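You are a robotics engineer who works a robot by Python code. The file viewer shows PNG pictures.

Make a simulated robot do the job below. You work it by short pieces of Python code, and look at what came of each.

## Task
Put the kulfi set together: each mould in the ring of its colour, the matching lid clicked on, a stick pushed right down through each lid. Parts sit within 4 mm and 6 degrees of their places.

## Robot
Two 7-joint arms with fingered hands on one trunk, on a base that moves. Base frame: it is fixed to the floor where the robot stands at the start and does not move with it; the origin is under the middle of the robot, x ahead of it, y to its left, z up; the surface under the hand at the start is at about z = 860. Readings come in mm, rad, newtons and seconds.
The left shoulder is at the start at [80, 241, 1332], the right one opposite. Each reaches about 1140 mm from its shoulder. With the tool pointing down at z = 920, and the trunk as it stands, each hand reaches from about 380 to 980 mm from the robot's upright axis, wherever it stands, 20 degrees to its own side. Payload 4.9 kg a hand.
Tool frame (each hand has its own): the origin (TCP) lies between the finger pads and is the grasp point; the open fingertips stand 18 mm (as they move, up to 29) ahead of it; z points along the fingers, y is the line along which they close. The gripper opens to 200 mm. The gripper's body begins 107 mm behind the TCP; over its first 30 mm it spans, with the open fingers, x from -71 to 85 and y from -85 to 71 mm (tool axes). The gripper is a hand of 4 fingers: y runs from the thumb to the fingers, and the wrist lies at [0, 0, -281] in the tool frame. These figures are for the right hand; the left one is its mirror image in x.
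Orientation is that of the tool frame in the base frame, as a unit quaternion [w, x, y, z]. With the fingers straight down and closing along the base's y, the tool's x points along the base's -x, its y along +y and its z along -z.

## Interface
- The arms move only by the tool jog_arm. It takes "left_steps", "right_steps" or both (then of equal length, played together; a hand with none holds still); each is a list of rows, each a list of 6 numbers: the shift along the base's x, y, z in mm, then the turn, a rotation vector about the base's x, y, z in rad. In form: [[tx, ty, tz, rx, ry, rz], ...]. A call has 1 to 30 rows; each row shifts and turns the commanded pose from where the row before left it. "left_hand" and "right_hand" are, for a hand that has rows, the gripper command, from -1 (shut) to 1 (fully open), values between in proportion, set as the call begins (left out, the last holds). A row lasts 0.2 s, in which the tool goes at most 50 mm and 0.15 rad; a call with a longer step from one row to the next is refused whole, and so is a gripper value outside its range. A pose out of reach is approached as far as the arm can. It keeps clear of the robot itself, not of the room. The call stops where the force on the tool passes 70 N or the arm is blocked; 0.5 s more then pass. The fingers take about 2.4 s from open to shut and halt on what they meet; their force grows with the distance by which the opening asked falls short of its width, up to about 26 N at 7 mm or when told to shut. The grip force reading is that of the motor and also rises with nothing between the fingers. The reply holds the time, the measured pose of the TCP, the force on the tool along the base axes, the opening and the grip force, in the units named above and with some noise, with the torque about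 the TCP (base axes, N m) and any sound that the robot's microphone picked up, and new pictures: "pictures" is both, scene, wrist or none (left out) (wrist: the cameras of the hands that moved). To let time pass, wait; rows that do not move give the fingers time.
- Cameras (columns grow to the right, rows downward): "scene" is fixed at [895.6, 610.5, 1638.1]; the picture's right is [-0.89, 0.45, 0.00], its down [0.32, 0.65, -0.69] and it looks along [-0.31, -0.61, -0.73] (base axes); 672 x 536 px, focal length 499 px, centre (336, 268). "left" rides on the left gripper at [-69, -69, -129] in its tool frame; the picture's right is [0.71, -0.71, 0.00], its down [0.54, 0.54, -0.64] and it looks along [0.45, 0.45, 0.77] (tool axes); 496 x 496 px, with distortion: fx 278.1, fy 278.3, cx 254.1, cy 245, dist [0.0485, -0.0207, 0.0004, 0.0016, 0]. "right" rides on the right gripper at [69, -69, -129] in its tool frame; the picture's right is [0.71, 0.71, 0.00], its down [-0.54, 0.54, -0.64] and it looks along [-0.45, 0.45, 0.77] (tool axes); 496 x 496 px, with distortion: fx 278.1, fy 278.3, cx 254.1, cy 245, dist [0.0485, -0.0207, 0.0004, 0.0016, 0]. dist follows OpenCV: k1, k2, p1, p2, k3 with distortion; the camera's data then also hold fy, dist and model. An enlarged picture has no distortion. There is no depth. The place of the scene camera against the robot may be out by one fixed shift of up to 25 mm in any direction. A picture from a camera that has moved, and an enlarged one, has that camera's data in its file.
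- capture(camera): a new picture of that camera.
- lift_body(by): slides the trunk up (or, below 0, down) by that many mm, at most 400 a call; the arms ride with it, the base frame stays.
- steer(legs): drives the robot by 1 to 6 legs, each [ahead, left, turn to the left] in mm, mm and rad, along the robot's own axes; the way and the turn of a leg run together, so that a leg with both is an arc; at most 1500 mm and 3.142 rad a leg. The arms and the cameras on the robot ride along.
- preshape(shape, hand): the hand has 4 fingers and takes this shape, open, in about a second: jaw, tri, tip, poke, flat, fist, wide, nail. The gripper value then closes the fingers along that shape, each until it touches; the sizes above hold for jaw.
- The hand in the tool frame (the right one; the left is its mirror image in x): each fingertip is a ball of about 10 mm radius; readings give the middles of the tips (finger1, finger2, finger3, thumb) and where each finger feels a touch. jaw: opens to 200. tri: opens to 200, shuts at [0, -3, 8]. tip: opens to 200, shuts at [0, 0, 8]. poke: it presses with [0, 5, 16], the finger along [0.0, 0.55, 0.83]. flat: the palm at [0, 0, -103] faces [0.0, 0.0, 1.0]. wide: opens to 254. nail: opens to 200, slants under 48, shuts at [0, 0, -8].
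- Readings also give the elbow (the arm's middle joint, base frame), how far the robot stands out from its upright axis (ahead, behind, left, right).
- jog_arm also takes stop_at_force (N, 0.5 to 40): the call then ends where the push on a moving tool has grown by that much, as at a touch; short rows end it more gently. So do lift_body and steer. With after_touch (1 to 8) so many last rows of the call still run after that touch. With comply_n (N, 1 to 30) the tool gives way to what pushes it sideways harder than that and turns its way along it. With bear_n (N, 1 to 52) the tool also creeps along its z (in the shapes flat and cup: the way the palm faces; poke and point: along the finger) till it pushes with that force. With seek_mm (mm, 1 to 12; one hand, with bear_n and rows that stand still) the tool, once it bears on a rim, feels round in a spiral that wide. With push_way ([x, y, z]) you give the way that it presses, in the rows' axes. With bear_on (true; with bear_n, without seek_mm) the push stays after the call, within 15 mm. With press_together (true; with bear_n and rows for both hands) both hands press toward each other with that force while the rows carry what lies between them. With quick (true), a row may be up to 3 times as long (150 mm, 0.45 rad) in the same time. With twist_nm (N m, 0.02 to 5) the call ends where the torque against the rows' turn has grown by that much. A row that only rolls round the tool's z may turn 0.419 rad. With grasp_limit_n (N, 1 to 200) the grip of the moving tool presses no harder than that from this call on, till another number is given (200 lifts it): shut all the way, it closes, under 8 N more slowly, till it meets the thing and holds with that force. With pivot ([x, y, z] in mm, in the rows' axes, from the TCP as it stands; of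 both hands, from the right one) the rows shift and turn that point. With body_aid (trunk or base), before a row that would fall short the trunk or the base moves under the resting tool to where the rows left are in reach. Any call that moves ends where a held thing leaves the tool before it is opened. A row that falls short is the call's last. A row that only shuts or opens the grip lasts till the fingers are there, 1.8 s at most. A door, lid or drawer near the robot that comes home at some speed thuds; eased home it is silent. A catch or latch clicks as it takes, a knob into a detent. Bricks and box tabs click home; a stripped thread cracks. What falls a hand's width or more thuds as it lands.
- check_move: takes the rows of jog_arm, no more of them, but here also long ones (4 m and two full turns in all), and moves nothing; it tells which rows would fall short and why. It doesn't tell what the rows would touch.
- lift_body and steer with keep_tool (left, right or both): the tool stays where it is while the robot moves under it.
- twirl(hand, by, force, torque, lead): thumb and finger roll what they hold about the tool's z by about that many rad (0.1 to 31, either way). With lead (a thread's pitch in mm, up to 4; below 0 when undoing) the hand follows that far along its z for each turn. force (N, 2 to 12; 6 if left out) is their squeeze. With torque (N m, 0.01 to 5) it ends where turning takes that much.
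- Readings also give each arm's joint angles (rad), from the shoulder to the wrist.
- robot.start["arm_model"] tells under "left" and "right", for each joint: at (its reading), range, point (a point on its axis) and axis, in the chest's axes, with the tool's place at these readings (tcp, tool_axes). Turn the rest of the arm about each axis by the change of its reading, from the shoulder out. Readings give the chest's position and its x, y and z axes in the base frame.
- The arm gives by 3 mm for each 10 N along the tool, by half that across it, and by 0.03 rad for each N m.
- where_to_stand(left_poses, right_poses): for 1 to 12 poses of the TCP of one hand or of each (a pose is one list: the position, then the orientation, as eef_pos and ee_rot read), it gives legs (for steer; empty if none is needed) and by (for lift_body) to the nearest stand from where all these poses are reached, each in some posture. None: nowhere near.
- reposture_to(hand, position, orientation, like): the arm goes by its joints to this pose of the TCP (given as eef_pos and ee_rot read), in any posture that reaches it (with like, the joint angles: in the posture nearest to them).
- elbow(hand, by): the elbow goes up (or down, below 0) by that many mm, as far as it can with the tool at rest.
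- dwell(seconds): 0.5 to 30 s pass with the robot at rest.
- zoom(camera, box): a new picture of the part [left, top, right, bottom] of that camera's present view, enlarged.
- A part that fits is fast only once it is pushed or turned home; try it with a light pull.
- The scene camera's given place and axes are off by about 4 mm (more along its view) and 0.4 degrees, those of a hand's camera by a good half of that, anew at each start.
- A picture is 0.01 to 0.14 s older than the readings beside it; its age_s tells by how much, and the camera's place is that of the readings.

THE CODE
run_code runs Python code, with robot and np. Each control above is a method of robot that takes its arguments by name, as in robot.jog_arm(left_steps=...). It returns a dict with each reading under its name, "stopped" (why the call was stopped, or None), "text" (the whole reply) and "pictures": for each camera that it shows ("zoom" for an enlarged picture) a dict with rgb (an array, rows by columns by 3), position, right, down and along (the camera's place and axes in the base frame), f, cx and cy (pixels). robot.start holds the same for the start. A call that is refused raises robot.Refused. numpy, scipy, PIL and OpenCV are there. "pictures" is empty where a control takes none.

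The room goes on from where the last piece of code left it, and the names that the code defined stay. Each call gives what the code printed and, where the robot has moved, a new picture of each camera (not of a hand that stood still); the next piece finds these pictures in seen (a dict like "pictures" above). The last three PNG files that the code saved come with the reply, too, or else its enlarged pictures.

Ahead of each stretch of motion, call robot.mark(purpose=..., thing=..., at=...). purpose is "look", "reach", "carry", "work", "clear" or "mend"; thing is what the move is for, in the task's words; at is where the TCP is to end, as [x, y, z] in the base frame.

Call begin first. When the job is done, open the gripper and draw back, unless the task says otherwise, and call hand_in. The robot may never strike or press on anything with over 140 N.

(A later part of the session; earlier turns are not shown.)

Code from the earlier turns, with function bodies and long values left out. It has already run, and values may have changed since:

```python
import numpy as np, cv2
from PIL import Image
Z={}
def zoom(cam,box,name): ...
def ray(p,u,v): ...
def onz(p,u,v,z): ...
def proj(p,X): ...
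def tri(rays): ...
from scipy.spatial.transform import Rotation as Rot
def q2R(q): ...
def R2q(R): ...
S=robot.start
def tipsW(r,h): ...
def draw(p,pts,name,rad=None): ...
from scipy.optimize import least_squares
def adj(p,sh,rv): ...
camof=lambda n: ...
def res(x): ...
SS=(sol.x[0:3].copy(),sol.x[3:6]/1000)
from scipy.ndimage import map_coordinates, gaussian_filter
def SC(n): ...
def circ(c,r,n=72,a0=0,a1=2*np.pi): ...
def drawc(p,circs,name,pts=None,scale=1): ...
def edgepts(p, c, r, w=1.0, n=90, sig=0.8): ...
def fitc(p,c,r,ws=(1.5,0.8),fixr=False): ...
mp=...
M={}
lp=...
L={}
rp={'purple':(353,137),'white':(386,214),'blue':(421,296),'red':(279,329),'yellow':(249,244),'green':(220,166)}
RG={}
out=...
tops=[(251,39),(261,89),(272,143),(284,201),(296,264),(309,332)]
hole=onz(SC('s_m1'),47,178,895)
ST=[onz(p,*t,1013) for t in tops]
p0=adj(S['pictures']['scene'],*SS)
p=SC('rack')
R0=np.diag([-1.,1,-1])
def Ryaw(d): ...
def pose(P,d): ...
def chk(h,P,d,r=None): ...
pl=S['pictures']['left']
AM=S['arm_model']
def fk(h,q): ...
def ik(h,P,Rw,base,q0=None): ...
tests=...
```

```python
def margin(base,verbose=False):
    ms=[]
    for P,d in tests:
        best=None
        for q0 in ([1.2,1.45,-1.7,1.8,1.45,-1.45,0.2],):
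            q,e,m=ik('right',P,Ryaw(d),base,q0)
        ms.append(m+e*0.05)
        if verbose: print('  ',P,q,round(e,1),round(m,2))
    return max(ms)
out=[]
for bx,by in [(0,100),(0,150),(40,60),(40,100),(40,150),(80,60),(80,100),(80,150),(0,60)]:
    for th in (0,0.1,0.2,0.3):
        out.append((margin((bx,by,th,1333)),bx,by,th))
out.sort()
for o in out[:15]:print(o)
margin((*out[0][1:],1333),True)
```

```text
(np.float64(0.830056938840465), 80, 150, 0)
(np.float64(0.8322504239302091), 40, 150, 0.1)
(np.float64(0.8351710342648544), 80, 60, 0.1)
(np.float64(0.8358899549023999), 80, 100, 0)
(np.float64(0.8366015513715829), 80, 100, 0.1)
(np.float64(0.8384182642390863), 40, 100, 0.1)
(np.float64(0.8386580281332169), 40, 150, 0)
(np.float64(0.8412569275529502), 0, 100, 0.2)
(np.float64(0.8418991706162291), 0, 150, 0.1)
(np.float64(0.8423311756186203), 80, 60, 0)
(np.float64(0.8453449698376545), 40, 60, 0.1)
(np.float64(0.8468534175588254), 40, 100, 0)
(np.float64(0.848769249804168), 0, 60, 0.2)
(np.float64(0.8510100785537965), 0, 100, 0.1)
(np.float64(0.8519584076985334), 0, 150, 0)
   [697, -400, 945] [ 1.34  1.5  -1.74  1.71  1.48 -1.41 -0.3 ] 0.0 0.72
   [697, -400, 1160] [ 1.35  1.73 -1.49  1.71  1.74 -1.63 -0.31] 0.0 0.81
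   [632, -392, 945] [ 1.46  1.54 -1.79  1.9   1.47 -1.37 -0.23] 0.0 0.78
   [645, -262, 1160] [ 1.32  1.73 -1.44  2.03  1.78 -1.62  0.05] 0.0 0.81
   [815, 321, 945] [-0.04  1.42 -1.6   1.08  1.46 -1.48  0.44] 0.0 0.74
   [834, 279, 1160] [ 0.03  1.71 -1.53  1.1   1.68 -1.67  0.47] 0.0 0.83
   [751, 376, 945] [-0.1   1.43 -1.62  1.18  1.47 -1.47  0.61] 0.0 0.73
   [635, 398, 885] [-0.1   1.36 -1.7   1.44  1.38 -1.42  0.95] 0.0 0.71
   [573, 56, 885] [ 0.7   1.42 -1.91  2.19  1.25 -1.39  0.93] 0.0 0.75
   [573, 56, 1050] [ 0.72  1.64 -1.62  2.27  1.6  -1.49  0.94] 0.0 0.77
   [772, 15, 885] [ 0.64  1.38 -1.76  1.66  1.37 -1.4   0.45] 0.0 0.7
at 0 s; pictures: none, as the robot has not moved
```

```python
from scipy.spatial.transform import Slerp
last=dict(S)
def upd(r):
    for k,v in r.items():
        if k not in('pictures',): last[k]=v
    return r
def P_(h='right'): return np.array(last[h+'_eef_pos'],float)
def R_(h='right'): return q2R(last[h+'_ee_rot'])
def show(r,h='right'):
    R=q2R(r[h+'_ee_rot']);rv=Rot.from_matrix(R@R0.T)
    print('t',r['time_s'],'stop:',r['stopped'],'pos',np.array(r[h+'_eef_pos']),'yaw %.1f'%rv.as_euler('zyx',degrees=True)[0],'toolz',R[:,2]*1000,'F',r[h+'_force'],'M',r[h+'_moment'],'gap',r[h+'_finger_gap'],'gf',r[h+'_gripper_force'])
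    print('   tips',r[h+'_fingertips'])
    for ln in r['text'].split('\n'):
        key=ln.split(':')[0]
        if key not in S or key in('sound',): print('   |',ln)
def curve(pts,rad):
    # polyline with rounded corners, densely sampled
    pts=[np.array(p,float) for p in pts];out=[pts[0]]
    for i in range(1,len(pts)-1):
        a,b,c=pts[i-1],pts[i],pts[i+1]
        rr=rad[i-1] if hasattr(rad,'__len__') else rad
        la,lc=np.linalg.norm(a-b),np.linalg.norm(c-b)
        s=b+(a-b)/la*min(rr,la*(1 if i==1 else .5));e=b+(c-b)/lc*min(rr,lc*(1 if i==len(pts)-2 else .5))
        for t in np.linspace(0,1,20): out.append((1-t)**2*s+2*t*(1-t)*b+t*t*e)
    out.append(pts[-1]);out=np.array(out)
    d=np.r_[0,np.cumsum(np.linalg.norm(np.diff(out,axis=0),axis=1))]
    return out,d
def rows(way,Rend=None,h='right',vmax=46,acc=14,rad=50,n=None,rwin=(0,1),vend=None,P0=None,Rs=None):
    P0=P_(h) if P0 is None else P0; Rs=R_(h) if Rs is None else Rs
    pts,d=curve([P0]+list(way),rad);Ltot=d[-1]
    rv=np.zeros(3) if Rend is None else Rot.from_matrix(Rend@Rs.T).as_rotvec()
    N=n or 1
    while True:
        k=np.arange(N)
        v=np.minimum(vmax,np.minimum(acc*(k+.7),(vend or acc)*(N-k-.3)))
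        s=np.r_[0,np.cumsum(v)]/v.sum()
        u=np.clip((s-rwin[0])/(rwin[1]-rwin[0]),0,1)
        if (v.sum()>=Ltot and np.diff(u).max()*np.linalg.norm(rv)<0.145) or N>60: break
        N+=1
    X=np.stack([np.interp(s*Ltot,d,pts[:,i]) for i in range(3)],1)
    return [list(map(float,np.r_[X[i+1]-X[i],rv*(u[i+1]-u[i])])) for i in range(N)]
G=lambda gap: float(gap/100-1)
robot.mark(purpose='reach',thing='red mould',at=[708,-91,1110])
r=upd(robot.steer(legs=[[65,107,0.1]]))
print(r['text'])
```

```text
time_s: 1.9
left_eef_pos: [563.0, 413.5, 1168.9]
left_ee_rot: [-0.002, -0.049, 0.999, 0.0]
left_force: [-0.2, -0.2, 0.3]
left_moment: [-0.02, -0.02, 0.0]
left_finger_gap: 200.0
left_gripper_force: 0.1
left_shape: jaw
left_fingertips: [[-110.2, 0.0, 8.0], [-0.1, 110.1, 7.9], [110.9, -0.6, 7.6], [-0.5, -110.0, 8.5]]
left_joint angles: [1.087, 1.707, -1.346, 2.215, -1.326, 1.665, -0.415]
left_elbow: [320.5, 748.9, 1404.8]
right_eef_pos: [707.3, -94.2, 1109.6]
right_ee_rot: [-0.001, -0.049, 0.999, -0.001]
right_force: [-0.3, 0.4, 0.8]
right_moment: [0.01, -0.02, 0.0]
right_finger_gap: 199.8
right_gripper_force: 0.1
right_shape: jaw
right_fingertips: [[108.9, -0.3, 9.0], [0.1, 109.6, 7.7], [-109.1, -0.4, 8.0], [0.6, -109.3, 8.5]]
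right_joint angles: [0.902, 1.29, -1.201, 1.979, 1.438, -2.014, -0.578]
right_elbow: [492.2, -409.3, 1221.9]
trunk travel left (down, up): [-350.0, 490.0]
robot x, y, heading: [60.1, 108.7, 0.097]
stands out: [744.0, 300.0, 688.0, 648.0]
chest position: [66.6, 110.1, 1332.4]
chest axes: [[0.9952, 0.0976, -0.0045], [-0.0976, 0.9952, -0.0005], [0.0044, 0.0009, 1.0]]
at 2 s; pictures: scene, right, left
```

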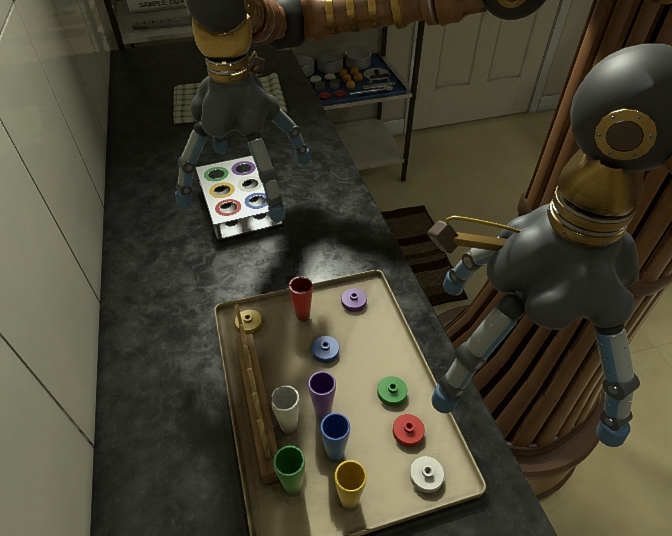

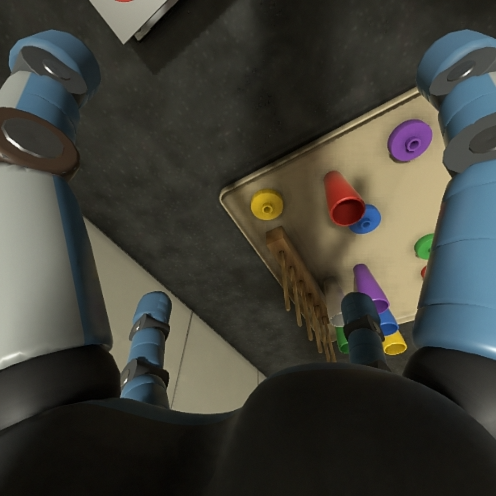

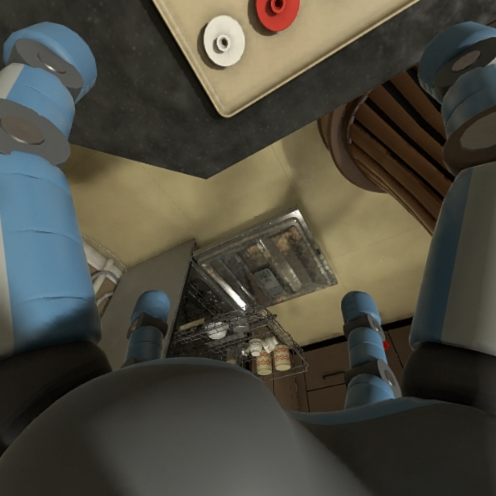

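```python
CAL={'S':np.r_[SS[0],SS[1]*1000],'R':np.zeros(6),'L':np.zeros(6)}
def cal(p,cam,x=None,dx=None):
    x=CAL[cam] if x is None else x
    if cam=='S': return adj(p,x[:3],x[3:]/1000)
    Rc=np.stack([p['right'],p['down'],p['along']],1)   # offsets in the camera's own axes
    sh=Rc@x[:3];rv=Rc@x[3:]/1000
    if dx is not None: sh=sh+dx[:3];rv=rv+dx[3:]/1000
    return adj(p,sh,rv)
CN={'S':'scene','R':'right','L':'left'}
def zoomat(cam,X,mm=45,base=None):
    base=base or robot.capture(camera=CN[cam])['pictures'][CN[cam]]
    b=cal(base,cam);X=np.array(X,float)
    d=(X-b['position'])@b['along']
    if d<20: return None
    u,v=proj(b,X)[0];H,W=base['rgb'].shape[:2]
    if not(0<u<W and 0<v<H): return None
    hw=max(mm*base['f']/d,W/12);hh=hw*H/W
    hw=min(hw,W/2);hh=min(hh,H/2)
    u=np.clip(u,hw,W-hw);v=np.clip(v,hh,H-hh)
    return robot.zoom(camera=CN[cam],box=[int(u-hw),int(v-hh),int(u+hw),int(v+hh)])['pictures']['zoom']
OBS=[];FE={}
RAD={'M':18.2,'L':7.9,'R':28.7}
for k in M: FE['M'+k]=M[k].copy()
for k in L: FE['L'+k]=L[k].copy()
for k in RG: FE['R'+k]=RG[k].copy()
def search(p,c,r,span=4,step=0.5,sig=1.2):
    im=gaussian_filter(p['rgb'].astype(float),(sig,sig,0));H,W=im.shape[:2]
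    best=(-1,None)
    ci,co=circ([0,0,0],r-0.45,48),circ([0,0,0],r+0.45,48)
    for dx in np.arange(-span,span+.01,step):
        for dy in np.arange(-span,span+.01,step):
            cc=np.array(c)+[dx,dy,0]
            a,b=proj(p,cc+ci),proj(p,cc+co)
            ai=np.clip(np.round(a).astype(int),0,[W-1,H-1]);bi=np.clip(np.round(b).astype(int),0,[W-1,H-1])
            s=np.sqrt(np.linalg.norm(im[ai[:,1],ai[:,0]]-im[bi[:,1],bi[:,0]],axis=1)).mean()
            if s>best[0]: best=(s,cc)
    return best[1]
def addobs(p,cam,f,shot,do_search=True,store=True,r=None):
    q=cal(p,cam);r=r or RAD[f[0]];c=FE[f]
    if do_search: c=search(q,c,r)
    c,rr,inl,n=fitc(q,c,r,ws=(0.9,0.6))
    ok=inl>0.6 and n>35 and abs(rr/r-1)<0.03
    print(cam,shot,f,c,c-FE[f],'r %.2f inl %.2f n %d'%(rr,inl,n),'' if ok else 'BAD')
    if ok and store:
        meta={k:v for k,v in p.items() if k!='rgb'}
        OBS.append(dict(p=meta,cam=cam,f=f,shot=shot,uv=proj(q,c)[0],ang=rr/(q['position'][2]-c[2])))
    return c,rr,ok
for k,(n,u,v) in mp.items(): addobs(Z[n],'S','M'+k,'S',False)
for k,(n,u,v) in lp.items(): addobs(Z[n],'S','L'+k,'S',False)
addobs(Z['s_lids3'],'S','Lgreen','S',False)
for k in RG: addobs(Z['rack'],'S','R'+k,'S',False)
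for k in RG: addobs(Z['r_rack'],'R','R'+k,'r0')
addobs(Z['r_lid'],'R','Lpurple','r0')
for k in ('white','red','green'): addobs(Z['l_tray'],'L','L'+k,'l0')
def look(cam,fs,shot,store=True):
    base=robot.capture(camera=CN[cam])['pictures'][CN[cam]];out={}
    for f in fs:
        p=zoomat(cam,FE[f],40,base)
        if p is None: print(f,'not in view');continue
        try: out[f]=addobs(p,cam,f,shot,store=store)+(p,)
        except Exception as e: print(f,'fail',e)
    return out
o=look('R',['Mred','Lyellow','Lpurple','Lblue'],'r1')
o2=look('L',['Lwhite','Lred'],'l1')
drawc(cal(o['Mred'][3],'R'),[(o['Mred'][0],18.2)],'o1')
```

```text
S S Mgreen [815.12 321.25 956.3 ] [-0.  0.  0.] r 18.24 inl 1.00 n 90 
S S Myellow [751.18 375.86 956.3 ] [0. 0. 0.] r 18.25 inl 1.00 n 90 
S S Mwhite [784.64 233.37 956.3 ] [0. 0. 0.] r 18.23 inl 1.00 n 90 
S S Mpurple [725.34 235.52 956.3 ] [-0.  0.  0.] r 18.20 inl 1.00 n 90 
S S Mblue [738.26 305.68 956.3 ] [0. 0. 0.] r 18.23 inl 1.00 n 90 
S S Mred [674.31  42.49 956.3 ] [-0. -0.  0.] r 18.18 inl 1.00 n 90 
S S Lwhite [634.56 397.69 889.  ] [-0. -0.  0.] r 7.91 inl 1.00 n 90 
S S Lred [621.66 327.63 889.  ] [-0. -0.  0.] r 7.92 inl 1.00 n 90 
S S Lblue [671.21 133.66 889.  ] [-0.01  0.01  0.  ] r 7.87 inl 1.00 n 59 
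S S Lpurple [572.75  56.07 889.  ] [ 0.02 -0.01  0.  ] r 7.90 inl 1.00 n 53 
S S Lyellow [772.18  14.83 889.  ] [-0.    0.01  0.  ] r 7.92 inl 0.95 n 88 
S S Lgreen [608.73 257.59 889.  ] [0. 0. 0.] r 7.91 inl 1.00 n 90 
S S Rpurple [ 631.9  -392.76  915.  ] [ 0. -0.  0.] r 28.78 inl 0.92 n 86 
S S Rwhite [ 638.76 -327.69  915.  ] [-0.02 -0.02  0.  ] r 28.89 inl 0.90 n 88 
S S Rblue [ 645.55 -262.8   915.  ] [-0.01 -0.    0.  ] r 28.69 inl 0.89 n 89 
S S Rred [ 710.57 -269.55  915.  ] [0.01 0.01 0.  ] r 28.71 inl 0.87 n 90 
S S Ryellow [ 703.74 -334.46  915.  ] [-0.01  0.01  0.  ] r 28.79 inl 0.92 n 88 
S S Rgreen [ 696.92 -399.5   915.  ] [-0.01  0.    0.  ] r 28.81 inl 0.86 n 87 
R r0 Rpurple [ 632.01 -390.56  915.  ] [0.11 2.2  0.  ] r 28.66 inl 1.00 n 72 
R r0 Rwhite [ 638.79 -325.74  915.  ] [0.   1.93 0.  ] r 28.58 inl 0.96 n 90 
R r0 Rblue [ 645.61 -260.75  915.  ] [0.05 2.05 0.  ] r 28.64 inl 0.93 n 90 
R r0 Rred [ 710.5  -267.61  915.  ] [-0.06  1.95  0.  ] r 28.61 inl 0.90 n 90 
R r0 Ryellow [ 703.69 -332.59  915.  ] [-0.07  1.88  0.  ] r 28.56 inl 0.94 n 90 
R r0 Rgreen [ 696.88 -397.3   915.  ] [-0.04  2.2   0.  ] r 28.67 inl 0.89 n 71 
R r0 Lpurple [572.24  57.03 889.  ] [-0.49  0.94  0.  ] r 7.92 inl 0.99 n 90 
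L l0 Lwhite [636.07 399.34 889.  ] [1.5  1.65 0.  ] r 7.88 inl 0.59 n 71 BAD
L l0 Lred [623.44 330.1  889.  ] [1.78 2.47 0.  ] r 8.26 inl 0.64 n 73 BAD
L l0 Lgreen [609.84 256.88 889.  ] [ 1.11 -0.7   0.  ] r 7.86 inl 0.86 n 90 
R r1 Mred [675.11  44.82 956.3 ] [0.79 2.34 0.  ] r 18.21 inl 1.00 n 90 
R r1 Lyellow [772.2   15.91 889.  ] [0.02 1.09 0.  ] r 7.86 inl 1.00 n 90 
R r1 Lpurple [573.47  56.76 889.  ] [0.74 0.68 0.  ] r 7.87 inl 0.98 n 90 
R r1 Lblue [671.38 133.96 889.  ] [0.16 0.31 0.  ] r 7.88 inl 0.99 n 90 
L l1 Lwhite [635.9  398.44 889.  ] [1.34 0.75 0.  ] r 8.04 inl 0.94 n 90 
L l1 Lred [623.   328.71 889.  ] [1.34 1.08 0.  ] r 7.95 inl 1.00 n 57
at 2 s; pictures: o1.png
```

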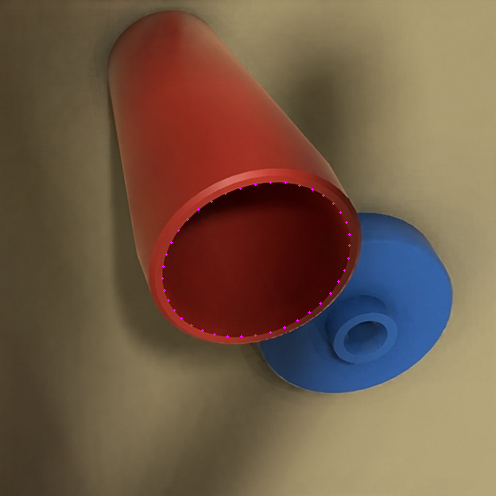

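```python
def bundle(verbose=True):
    fs=sorted({o['f'] for o in OBS});cl=sorted({f[0] for f in fs});shots=sorted({o['shot'] for o in OBS if o['cam']!='S'})
    x0=np.r_[CAL['S'],CAL['R'],CAL['L'],np.concatenate([FE[f][:2] for f in fs]),[np.mean([FE[f][2] for f in fs if f[0]==c]) for c in cl],[RAD[c] for c in cl],np.zeros(6*len(shots))]
    i1=18+2*len(fs);i2=i1+len(cl);i3=i2+len(cl)
    def un(x):
        C={'S':x[0:6],'R':x[6:12],'L':x[12:18]}
        F={f:np.r_[x[18+2*i:20+2*i],x[i1+cl.index(f[0])]] for i,f in enumerate(fs)}
        return C,F,{c:x[i2+i] for i,c in enumerate(cl)},{s:x[i3+6*i:i3+6*i+6] for i,s in enumerate(shots)}
    def f(x):
        C,F,Rr,D=un(x);r=[]
        for o in OBS:
            q=cal(o['p'],o['cam'],C[o['cam']],D.get(o['shot']));X=F[o['f']]
            d=(X-q['position'])@q['along']
            r+=list((proj(q,X)[0]-o['uv'])*d/q['f']/0.2)
            r.append((o['ang']*(q['position'][2]-X[2])-Rr[o['f'][0]])/0.08)
        r+=list(x[0:3]/18)+list(x[3:6]/5)
        for j in (6,12): r+=list(x[j:j+3]/1.6)+list(x[j+3:j+6]/3)
        for s in shots: r+=list(D[s][:3]/0.3)+list(D[s][3:]/1.2)
        return np.array(r)
    s=least_squares(f,x0,loss='soft_l1')
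    C,F,Rr,D=un(s.x);CAL.update(C);FE.update(F);RAD.update(Rr)
    sd=np.sqrt(np.diag(np.linalg.inv(s.jac.T@s.jac)))
    if verbose:
        print('cost',s.cost,'n',len(OBS));print(C,Rr);print('sd',sd[:12],sd[18:20],sd[i1:i2])
        for k in fs: print(k,F[k],end='; ')
        print();print({k:np.round(v,1) for k,v in D.items()})
bundle()
rr=rows([FE['Mred']*[1,1,0]+[0,0,1010]],Ryaw(-51),vmax=30,acc=8)
N=len(rr)
w=np.array([np.linalg.norm(x[:3]) for x in rr]);w/=w.sum()
ll=[list(map(float,np.r_[np.array([-120,210,0])*a,0,0,0])) for a in w]
print(N,w.max()*242)
print(robot.check_move(right_steps=rr,left_steps=ll)['text'])
```

```text
cost 8.699809843601155 n 32
{'S': array([-13.12, -15.06, -23.21,  -1.28,  -0.25,  -3.44]), 'R': array([-0.73, -0.2 , -0.27,  1.01, -1.23,  0.24]), 'L': array([-0.53,  0.76,  0.57, -1.52, -0.33, -0.95])} {'L': np.float64(7.941797156723901), 'M': np.float64(18.247856817257524), 'R': np.float64(28.812407789879444)}
sd [2.61 2.68 2.18 1.23 2.   2.05 1.6  1.39 1.42 2.31 2.1  2.1 ] [1.55 1.57] [2.   1.81 1.83]
Lblue [672.   135.21 886.41]; Lgreen [609.34 259.6  886.41]; Lpurple [573.27  57.45 886.41]; Lred [622.28 329.97 886.41]; Lwhite [635.23 400.21 886.41]; Lyellow [773.4   16.11 886.41]; Mblue [739.49 308.51 955.08]; Mgreen [816.44 324.15 955.08]; Mpurple [726.57 238.23 955.08]; Mred [675.56  44.77 955.08]; Mwhite [785.96 236.11 955.08]; Myellow [752.4  378.81 955.08]; Rblue [ 646.62 -261.99  913.05]; Rgreen [ 698.14 -399.38  913.05]; Rpurple [ 632.9  -392.54  913.05]; Rred [ 711.83 -268.9   913.05]; Rwhite [ 639.75 -327.28  913.05]; Ryellow [ 704.98 -334.21  913.05]; 
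{'l0': array([-0. ,  0.1,  0. ,  0.8,  0.1,  0. ]), 'l1': array([ 0. , -0.1, -0. , -0.4, -0.1,  0. ]), 'r0': array([ 0.1, -0.1, -0. , -0.8, -0.3, -0.3]), 'r1': array([-0.1,  0. ,  0. ,  0.5,  0.3,  0.1])}
11 31.455805892547758
every row is in reach
left fingertips at the last pose, as now bent (base frame): [[550.0, 634.0, 1160.0], [430.0, 733.0, 1161.0], [331.0, 612.0, 1161.0], [452.0, 514.0, 1161.0]]
right fingertips at the last pose, as now bent (base frame): [[605.0, 129.0, 1004.0], [758.0, 112.0, 1004.0], [742.0, -41.0, 1004.0], [588.0, -25.0, 1004.0]]
at 2 s; pictures: scene
```

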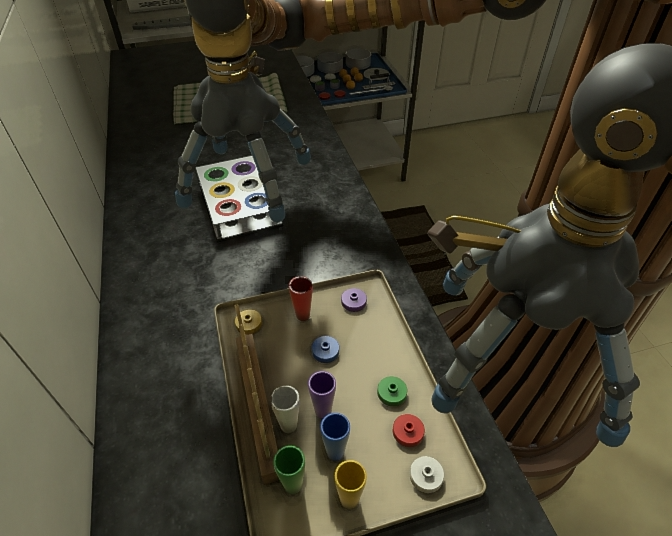

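```python
def at(X,z): return np.array([X[0],X[1],z],float)
rr=rows([at(FE['Mred'],1055),at(FE['Mred'],1000)],Ryaw(-51),vmax=30,acc=9,rwin=(0,.9))
w=np.array([np.linalg.norm(x[:3]) for x in rr]);w/=w.sum()
ll=[list(map(float,np.r_[np.array([-120,210,0])*a,0,0,0])) for a in w]
robot.mark(purpose='reach',thing='red mould',at=list(at(FE['Mred'],1000)))
r=upd(robot.jog_arm(right_steps=rr,left_steps=ll,right_hand=G(64)))
show(r);print(r['left_eef_pos'],r['right_joint angles'],r['chest position'],at(FE['Mred'],1000))
o=look('R',['Mred','Lyellow','Lblue','Mpurple','Mwhite'],'r2')
```

```text
t 5.1 stop: None pos [ 674.    43.6 1001. ] yaw -50.9 toolz [    0.86     1.81 -1000.  ] F [0.2, -0.5, 0.5] M [0.0, -0.02, 0.02] gap 63.4 gf 0.1
   tips [[41.6, 0.2, 7.6], [-0.1, 42.3, 7.5], [-42.4, 0.3, 7.3], [-0.5, -43.0, 8.2]]
   | left joints allow a turn about the tool's z of: [2.094, -4.014]
   | right joints allow a turn about the tool's z of: [2.443, -3.665]
[441.1, 622.2, 1170.6] [0.733, 1.414, -1.574, 2.002, 1.424, -1.63, 0.681] [64.7, 108.6, 1333.8] [ 675.56   44.77 1000.  ]
R r2 Mred [675.57  46.41 955.08] [0.01 1.64 0.  ] r 18.13 inl 1.00 n 90 
R r2 Lyellow [773.17  18.17 886.41] [-0.23  2.06  0.  ] r 7.87 inl 0.95 n 87 
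R r2 Lblue [672.43 136.66 886.41] [0.42 1.45 0.  ] r 7.81 inl 0.81 n 58 
Mpurple not in view
R r2 Mwhite [781.44 243.72 955.08] [-4.52  7.61  0.  ] r 21.33 inl 0.78 n 9 BAD
at 5 s; pictures: scene, right, left, 040_zoom.png, 041_zoom.png, 042_zoom.png
```

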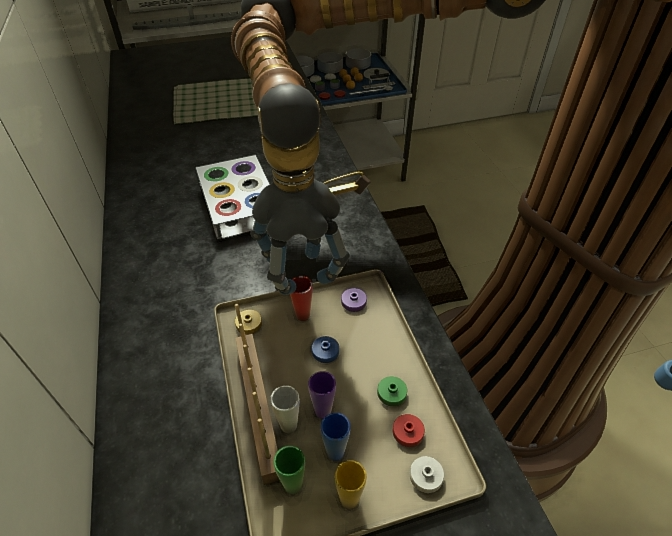

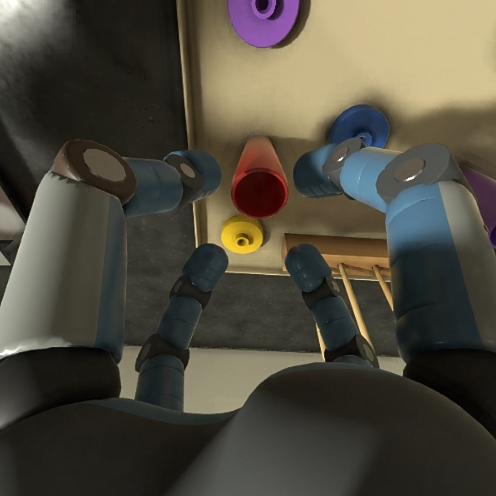

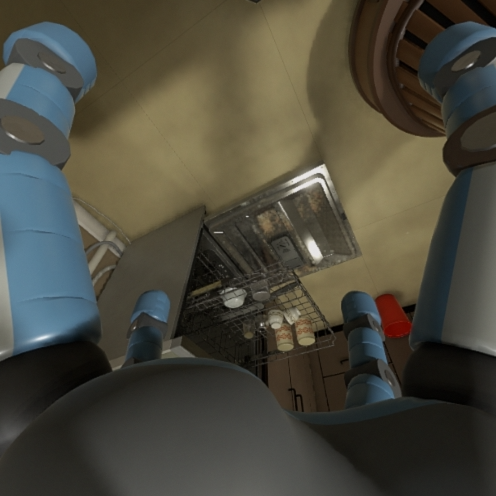

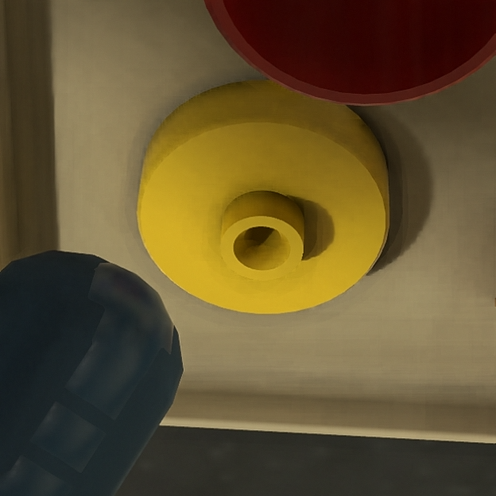

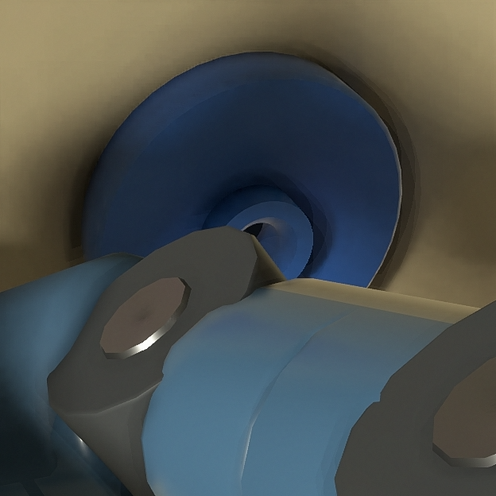

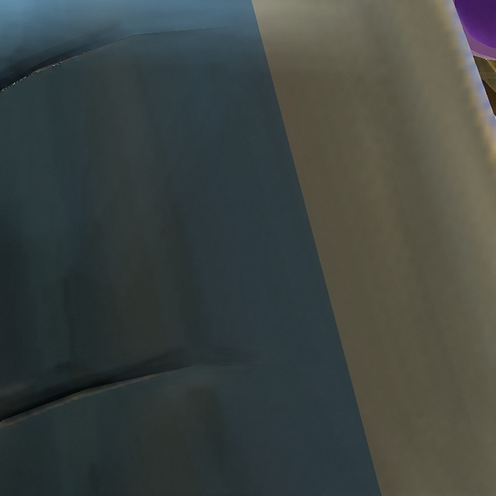

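```python
bundle()
for i in range(5):
    r=robot.capture(camera='right')
    p=r['pictures']['right']
    print(r.get('time_s'),r.get('right_eef_pos'),r.get('right_ee_rot'),p['position'],p['along']*1000)
print(r.keys())
p=zoomat('S',P_()+[0,0,50],130)
draw(cal(p,'S'),tipsW(last,'right'),'o1',10)
p=robot.zoom(camera='right',box=[130,110,380,360])['pictures']['zoom']
draw(cal(p,'R'),tipsW(last,'right'),'o2',10)
```

```text
cost 10.91773209329402 n 35
{'S': array([-11.36, -12.17, -22.04,  -1.53,  -0.34,  -2.89]), 'R': array([-1.58,  0.1 , -0.21,  0.85, -2.09, -0.93]), 'L': array([-1.68,  0.72,  0.77, -1.67, -1.04, -1.83])} {'L': np.float64(7.965255425890065), 'M': np.float64(18.316403438403174), 'R': np.float64(28.91605192797733)}
sd [2.06 1.82 2.05 1.2  1.98 1.98 1.02 1.17 1.24 1.94 2.03 2.04] [0.82 0.89] [1.72 1.59 1.65]
Lblue [673.29 135.97 884.82]; Lgreen [610.3  260.88 884.82]; Lpurple [574.17  57.85 884.82]; Lred [623.24 331.51 884.82]; Lwhite [636.2  402.01 884.82]; Lyellow [775.14  16.53 884.82]; Mblue [740.91 310.05 953.75]; Mgreen [818.14 325.79 953.75]; Mpurple [727.98 239.47 953.75]; Mred [676.81  45.2  953.75]; Mwhite [787.59 237.37 953.75]; Myellow [753.83 380.63 953.75]; Rblue [ 648.03 -262.51  911.88]; Rgreen [ 699.86 -400.43  911.88]; Rpurple [ 634.34 -393.6   911.88]; Rred [ 713.5  -269.4   911.88]; Rwhite [ 641.18 -328.06  911.88]; Ryellow [ 706.67 -334.97  911.88]; 
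{'l0': array([-0. ,  0.1,  0. ,  0.4,  0.2,  0. ]), 'l1': array([ 0. ,  0. , -0. ,  0. , -0.2,  0. ]), 'r0': array([ 0.1, -0.1, -0.1, -1.2, -0.1, -0.1]), 'r1': array([-0.1,  0. , -0. ,  0.6,  0.4,  0. ]), 'r2': array([ 0. , -0. ,  0.2, -0.3, -0.2, -0.1])}
None None None [ 575.6   53.6 1129.6] [ 640.3  -65.6 -765.4]
None None None [ 575.6   53.6 1129.6] [ 640.3  -65.6 -765.4]
None None None [ 575.6   53.6 1129.6] [ 640.3  -65.6 -765.4]
None None None [ 575.6   53.6 1129.6] [ 640.3  -65.6 -765.4]
None None None [ 575.6   53.6 1129.6] [ 640.3  -65.6 -765.4]
dict_keys(['stopped', 'text', 'taken', 'pictures'])
at 5 s; pictures: o1.png, o2.png
```

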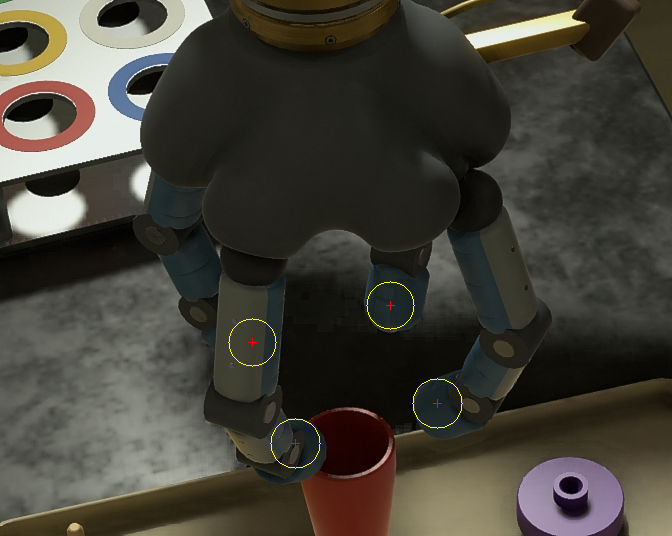

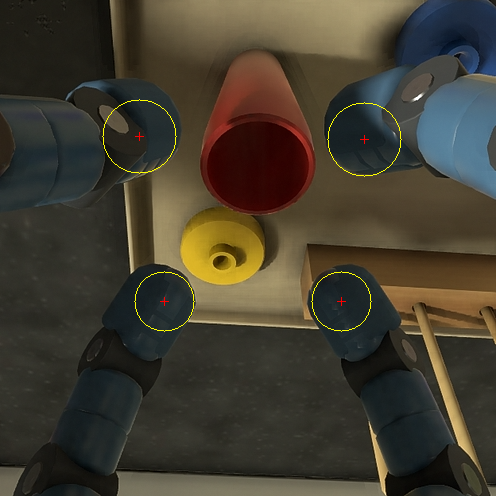

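```python
ps=cal(zoomat('S',P_()+[0,0,50],130),'S')
def onplane(p,u,v,X0,n):
    o,d=ray(p,u,v);return o+d*((X0-o)@n)/(d@n)
Rt=R_();T=P_()
tool=lambda X: Rt.T@(X-T)
print(Rt)
for off in (10,13):
    n=Rt[:,1]*np.sign(Rt[:,1]@(ps['position']-T))
    print(off,[tool(onplane(ps,*uv,T+n*off,n)) for uv in [(503,349),(474,404)]])
print([tool(onplane(ps,*uv,T,n)) for uv in [(477,195),(550,322),(490,425),(440,440)]])
pr=cal(robot.capture(camera='right')['pictures']['right'],'R')
# pins on the two near fingers, seen from the hand camera
for off in (10,13):
    print('f1',[tool(onplane(pr,*uv,T-Rt[:,1]*off,Rt[:,1])) for uv in [(421,166),(345,153)]])
    print('th',[tool(onplane(pr,*uv,T+Rt[:,0]*off,Rt[:,0])) for uv in [(101,165),(187,168)]])
print('f1 tri',tri([ray(pr,421,166),ray(ps,503,349)]))
p=robot.zoom(camera='right',box=[280,90,496,306])['pictures']['zoom']
Image.fromarray(p['rgb']).save('o1.png')
p=zoomat('S',T+Rt@[70,0,-20],60);Image.fromarray(p['rgb']).save('o2.png')
```

```text
[[-0.63  0.78  0.  ]
 [ 0.78  0.63  0.  ]
 [ 0.    0.   -1.  ]]
10 [array([ 75.  ,  10.  , -47.03]), array([ 62.72,  10.  , -11.18])]
13 [array([ 76.33,  13.  , -50.41]), array([ 64.12,  13.  , -14.76])]
[array([  60.2 ,    0.  , -110.56]), array([ 89.67,   0.  , -58.24]), array([64.97,  0.  , 10.06]), array([42.5 , -0.  , 29.36])]
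f1 [array([ 78.21, -10.  , -48.4 ]), array([ 62.68, -10.  , -10.49])]
th [array([ 10.  , -78.43, -47.74]), array([ 10.  , -54.61, -12.61])]
f1 [array([ 77.75, -13.  , -52.36]), array([ 62.99, -13.  , -16.32])]
th [array([ 13.  , -78.05, -51.88]), array([ 13.  , -55.44, -18.54])]
f1 tri (array([ 626.64,  102.26, 1038.12]), [array([ 3.63, -2.42,  0.49]), array([-3.63,  2.42, -0.49])])
at 5 s; pictures: o1.png, o2.png
```

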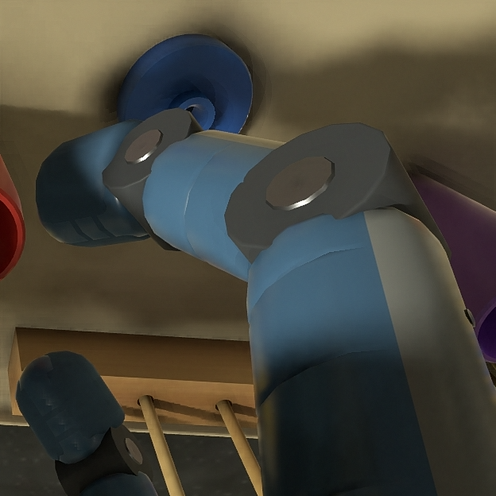

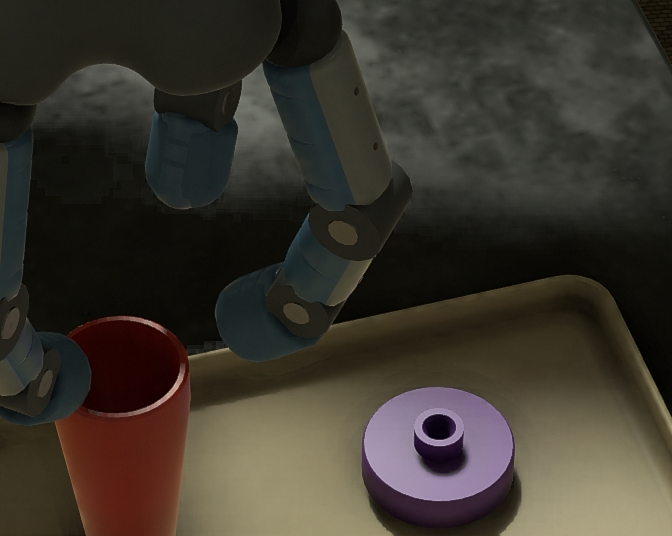

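```python
tgt=at(FE['Mred'],950)
robot.mark(purpose='reach',thing='red mould',at=list(tgt))
r=upd(robot.jog_arm(right_steps=rows([at(tgt,985),tgt],Ryaw(-51),vmax=20,acc=8,rad=10)))
show(r);print(tgt,P_()-tgt)
o=look('R',['Mred'],'r3')
```

```text
t 6.5 stop: None pos [677.1  46.  950.2] yaw -50.9 toolz [   -1.81     0.86 -1000.  ] F [-0.6, -1.0, -0.4] M [0.01, 0.0, 0.01] gap 63.7 gf 0.1
   tips [[41.6, 0.2, 7.6], [-0.1, 42.3, 7.5], [-42.4, 0.3, 7.3], [-0.5, -43.0, 8.2]]
   | right joints allow a turn about the tool's z of: [2.443, -3.665]
[676.81  45.2  950.  ] [0.29 0.8  0.2 ]
R r3 Mred [676.59  45.11 953.75] [-0.22 -0.09  0.  ] r 18.22 inl 1.00 n 90
at 7 s; pictures: scene, right, 060_zoom.png
```

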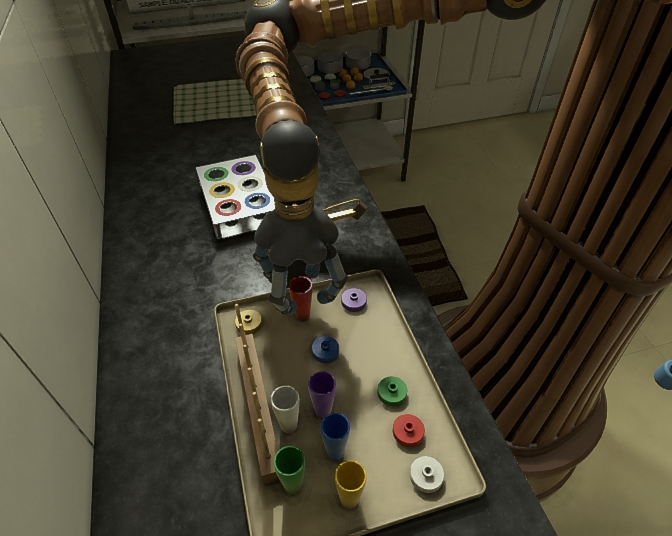

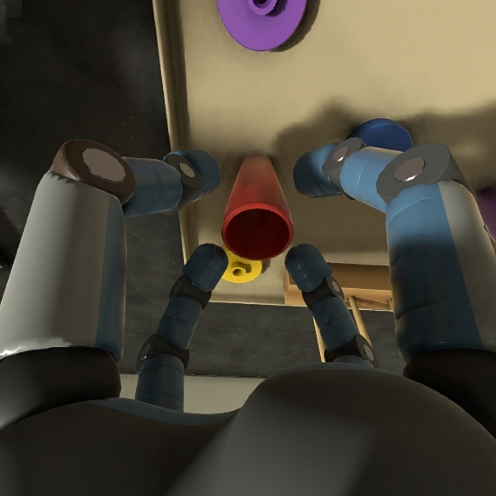

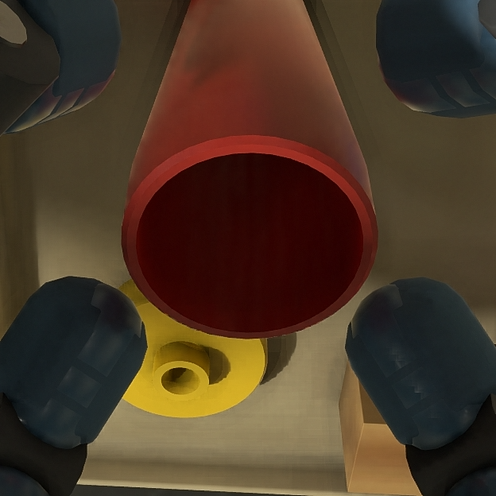

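```python
Z6=[0.0]*6
r=upd(robot.jog_arm(right_steps=[Z6],right_hand=-1,grasp_limit_n=10))
show(r)
o=look('R',['Mred'],'x',store=False)
print(tipsW(last,'right').mean(0))
```

```text
t 8.0 stop: None pos [677.3  46.1 950.3] yaw -50.9 toolz [   -1.81     0.86 -1000.  ] F [0.7, -0.6, 0.0] M [0.02, 0.03, 0.03] gap 34.0 gf 10.1
   tips [[27.8, 0.5, 7.9], [0.1, 30.2, 7.7], [-27.9, 0.6, 8.7], [0.4, -24.8, 7.8]]
   | left_mean force: [-0.15, -0.17, 0.01]
   | right_mean force: [-0.09, 0.08, 0.24]
   | right_touch: [[21.3, 0.3, 8.4], [1.1, 22.9, 7.6], [-20.6, 1.4, 7.9], [-1.0, -18.0, 8.4]]
   | right joints allow a turn about the tool's z of: [2.443, -3.665]
R x Mred [678.71  46.33 953.75] [1.9  1.14 0.  ] r 18.14 inl 0.99 n 90 
[678.48  47.21 942.27]
at 8 s; pictures: scene, right, 064_zoom.png
```

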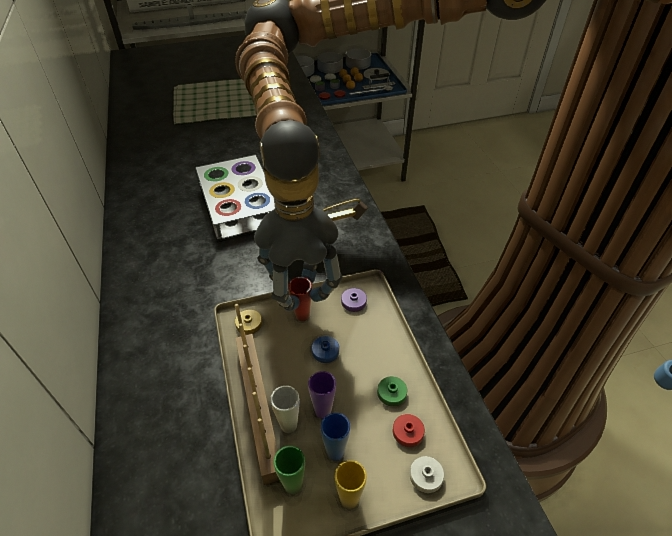

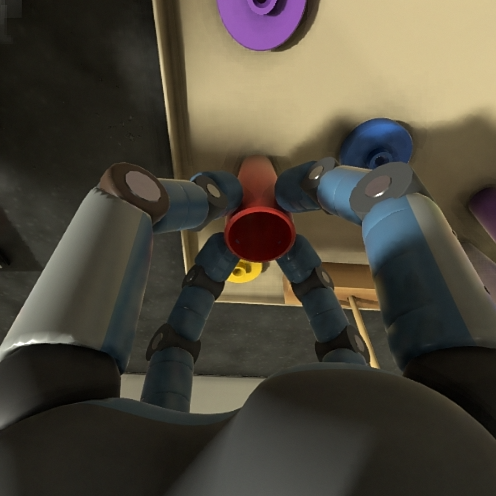

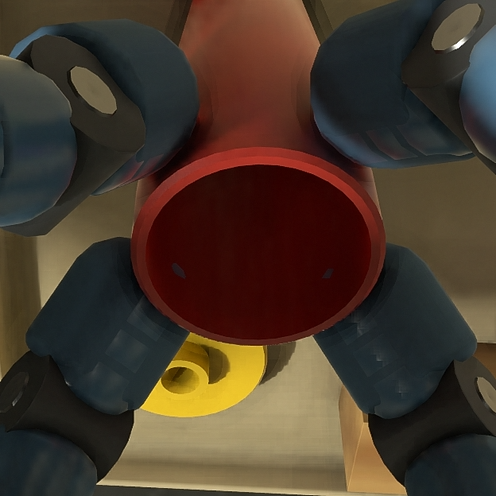

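```python
def heldc():
    t=np.array(last['right_fingertips']);return np.array([(t[0,0]+t[2,0])/2,(t[1,1]+t[3,1])/2,0])
off=Ryaw(-51)@heldc()
tgt=at(FE['Rred']-off,1012)
robot.mark(purpose='carry',thing='red mould',at=list(tgt))
r=upd(robot.jog_arm(right_steps=rows([at(P_(),1045),at(tgt,1045),tgt],Ryaw(-51),vmax=42,acc=10,rad=[60,40])))
show(r);print(tgt,P_()-tgt)
o=look('R',['Rred','Ryellow','Rblue','Rwhite','Rgreen'],'r4')
p1=zoomat('S',P_()-[0,0,50],80);Image.fromarray(p1['rgb']).save('o1.png')
p2=zoomat('R',P_()-[0,0,50],60);Image.fromarray(p2['rgb']).save('o2.png')
```

```text
t 12.0 stop: None pos [ 710.4 -271.  1013.2] yaw -50.9 toolz [   -1.81     0.86 -1000.  ] F [-0.8, -0.7, 0.3] M [0.0, 0.02, 0.0] gap 34.2 gf 9.7
   tips [[27.8, 0.5, 7.9], [0.1, 30.2, 7.7], [-27.9, 0.6, 8.7], [0.4, -24.8, 7.8]]
   | right_touch: [[20.4, -0.1, 8.6], [1.1, 22.9, 8.4], [-21.7, 0.4, 7.9], [-1.6, -17.6, 8.0]]
   | right joints allow a turn about the tool's z of: [2.967, -2.967]
[ 711.37 -271.06 1012.  ] [-0.97  0.06  1.2 ]
R r4 Rred [ 714.34 -270.48  911.88] [ 0.83 -1.08  0.  ] r 28.81 inl 0.98 n 54 
R r4 Ryellow [ 707.56 -335.91  911.88] [ 0.88 -0.94  0.  ] r 28.76 inl 0.93 n 60 
R r4 Rblue [ 649.09 -263.73  911.88] [ 1.06 -1.21  0.  ] r 28.81 inl 1.00 n 90 
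R r4 Rwhite [ 642.23 -329.15  911.88] [ 1.05 -1.09  0.  ] r 28.74 inl 1.00 n 90 
R r4 Rgreen [ 701.01 -401.15  911.88] [ 1.14 -0.72  0.  ] r 28.96 inl 0.88 n 69
at 12 s; pictures: scene, right, o1.png, o2.png
```

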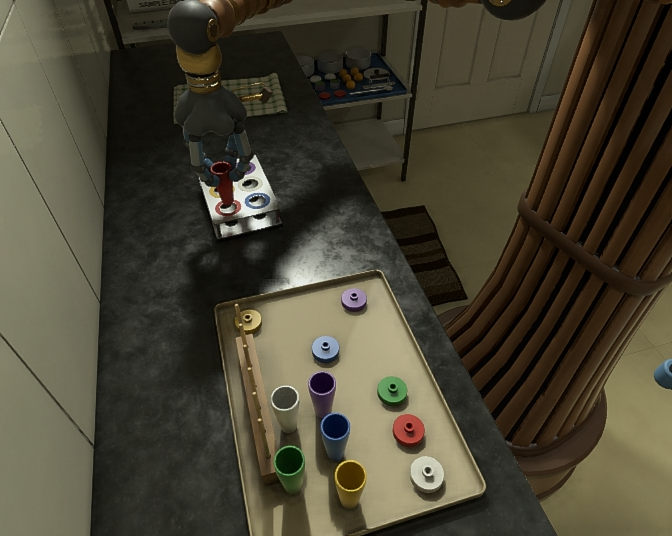

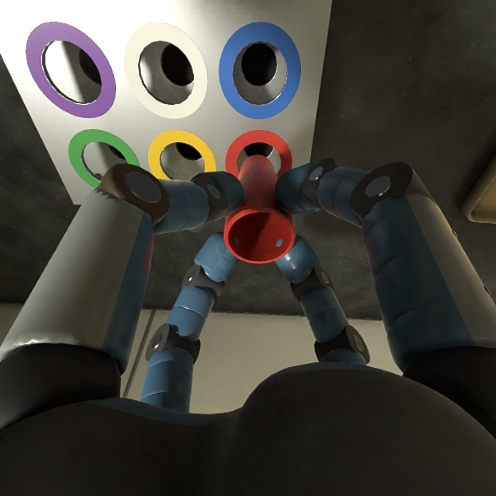

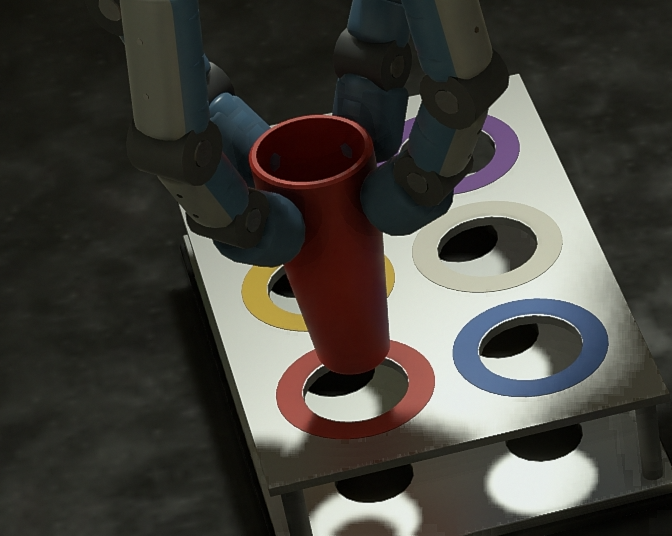

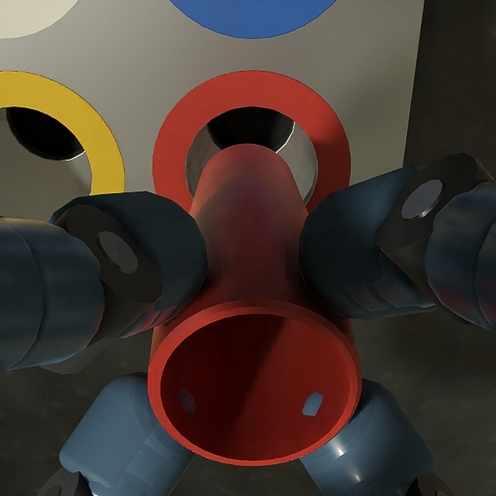

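```python
bundle()
T=P_();Rt=R_()
top=T+Rt@np.array([0,2.6,-3.5])
ps,pr=cal(p1,'S'),cal(p2,'R')
a=fitc(ps,search(ps,top,18.25,3),18.25,ws=(.9,.6));b=fitc(pr,search(pr,top,18.25,3),18.25,ws=(.9,.6))
print(top,a,b)
X,e=tri([ray(ps,*proj(ps,a[0])[0]),ray(pr,*proj(pr,b[0])[0])]);print(X,e,Rt.T@(X-T))
cs=[(X,18.25),(X-[0,0,90],12.5),(at(FE['Rred'],868),14.5),(at(FE['Ryellow'],868),14.5)]
drawc(ps,cs,'o1');drawc(pr,cs,'o2',scale=1.5)
```

```text
cost 15.204730456081165 n 41
{'S': array([-11.91, -10.56, -20.63,  -1.29,  -0.38,  -1.8 ]), 'R': array([-2.03, -0.75, -1.14,  1.22, -1.53, -1.42]), 'L': array([-1.34,  1.14,  1.25, -2.69, -0.68, -1.89])} {'L': np.float64(7.995153167759365), 'M': np.float64(18.38872620969801), 'R': np.float64(29.010600313460447)}
sd [1.9  1.4  2.09 1.11 1.93 1.48 0.8  1.19 1.38 1.95 1.85 1.62] [0.71 0.73] [1.8  1.74 1.77]
Lblue [672.55 136.   883.58]; Lgreen [609.21 261.22 883.58]; Lpurple [573.17  57.43 883.58]; Lred [622.08 332.07 883.58]; Lwhite [635.04 402.8  883.58]; Lyellow [774.9   16.12 883.58]; Mblue [740.2  310.65 952.76]; Mgreen [817.69 326.53 952.76]; Mpurple [727.31 239.82 952.76]; Mred [676.19  44.84 952.76]; Mwhite [787.13 237.78 952.76]; Myellow [753.09 381.48 952.76]; Rblue [ 647.7  -263.79  910.78]; Rgreen [ 699.91 -402.05  910.78]; Rpurple [ 634.1  -395.3   910.78]; Rred [ 713.37 -270.59  910.78]; Rwhite [ 640.87 -329.57  910.78]; Ryellow [ 706.59 -336.39  910.78]; 
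{'l0': array([-0. , -0. ,  0. , -0.1,  0.3,  0. ]), 'l1': array([ 0. ,  0.1, -0. ,  0.6, -0.2,  0.1]), 'r0': array([ 0.1, -0.2, -0.2, -1.9, -0.2,  0.3]), 'r1': array([-0.1,  0.1, -0.1,  0.8,  0.4,  0.2]), 'r2': array([ 0.1, -0.1,  0. , -0.6, -0.4, -0.2]), 'r3': array([ 0. ,  0. ,  0. ,  0. , -0.1,  0. ]), 'r4': array([-0.1,  0.1,  0.2,  0.3,  0.4, -0.4])}
[ 712.42 -269.36 1016.7 ] (array([ 712.66, -268.55, 1016.7 ]), np.float64(18.43509354896883), np.float64(0.8160919540229885), 87) (array([ 710.98, -270.98, 1016.7 ]), np.float64(18.069929420918722), np.float64(1.0), 89)
[ 712.21 -271.04 1015.09] [array([ 0.04, -0.03,  0.04]), array([-0.04,  0.03, -0.04])] [-1.17  1.38 -1.89]
at 12 s; pictures: o1.png, o2.png
```

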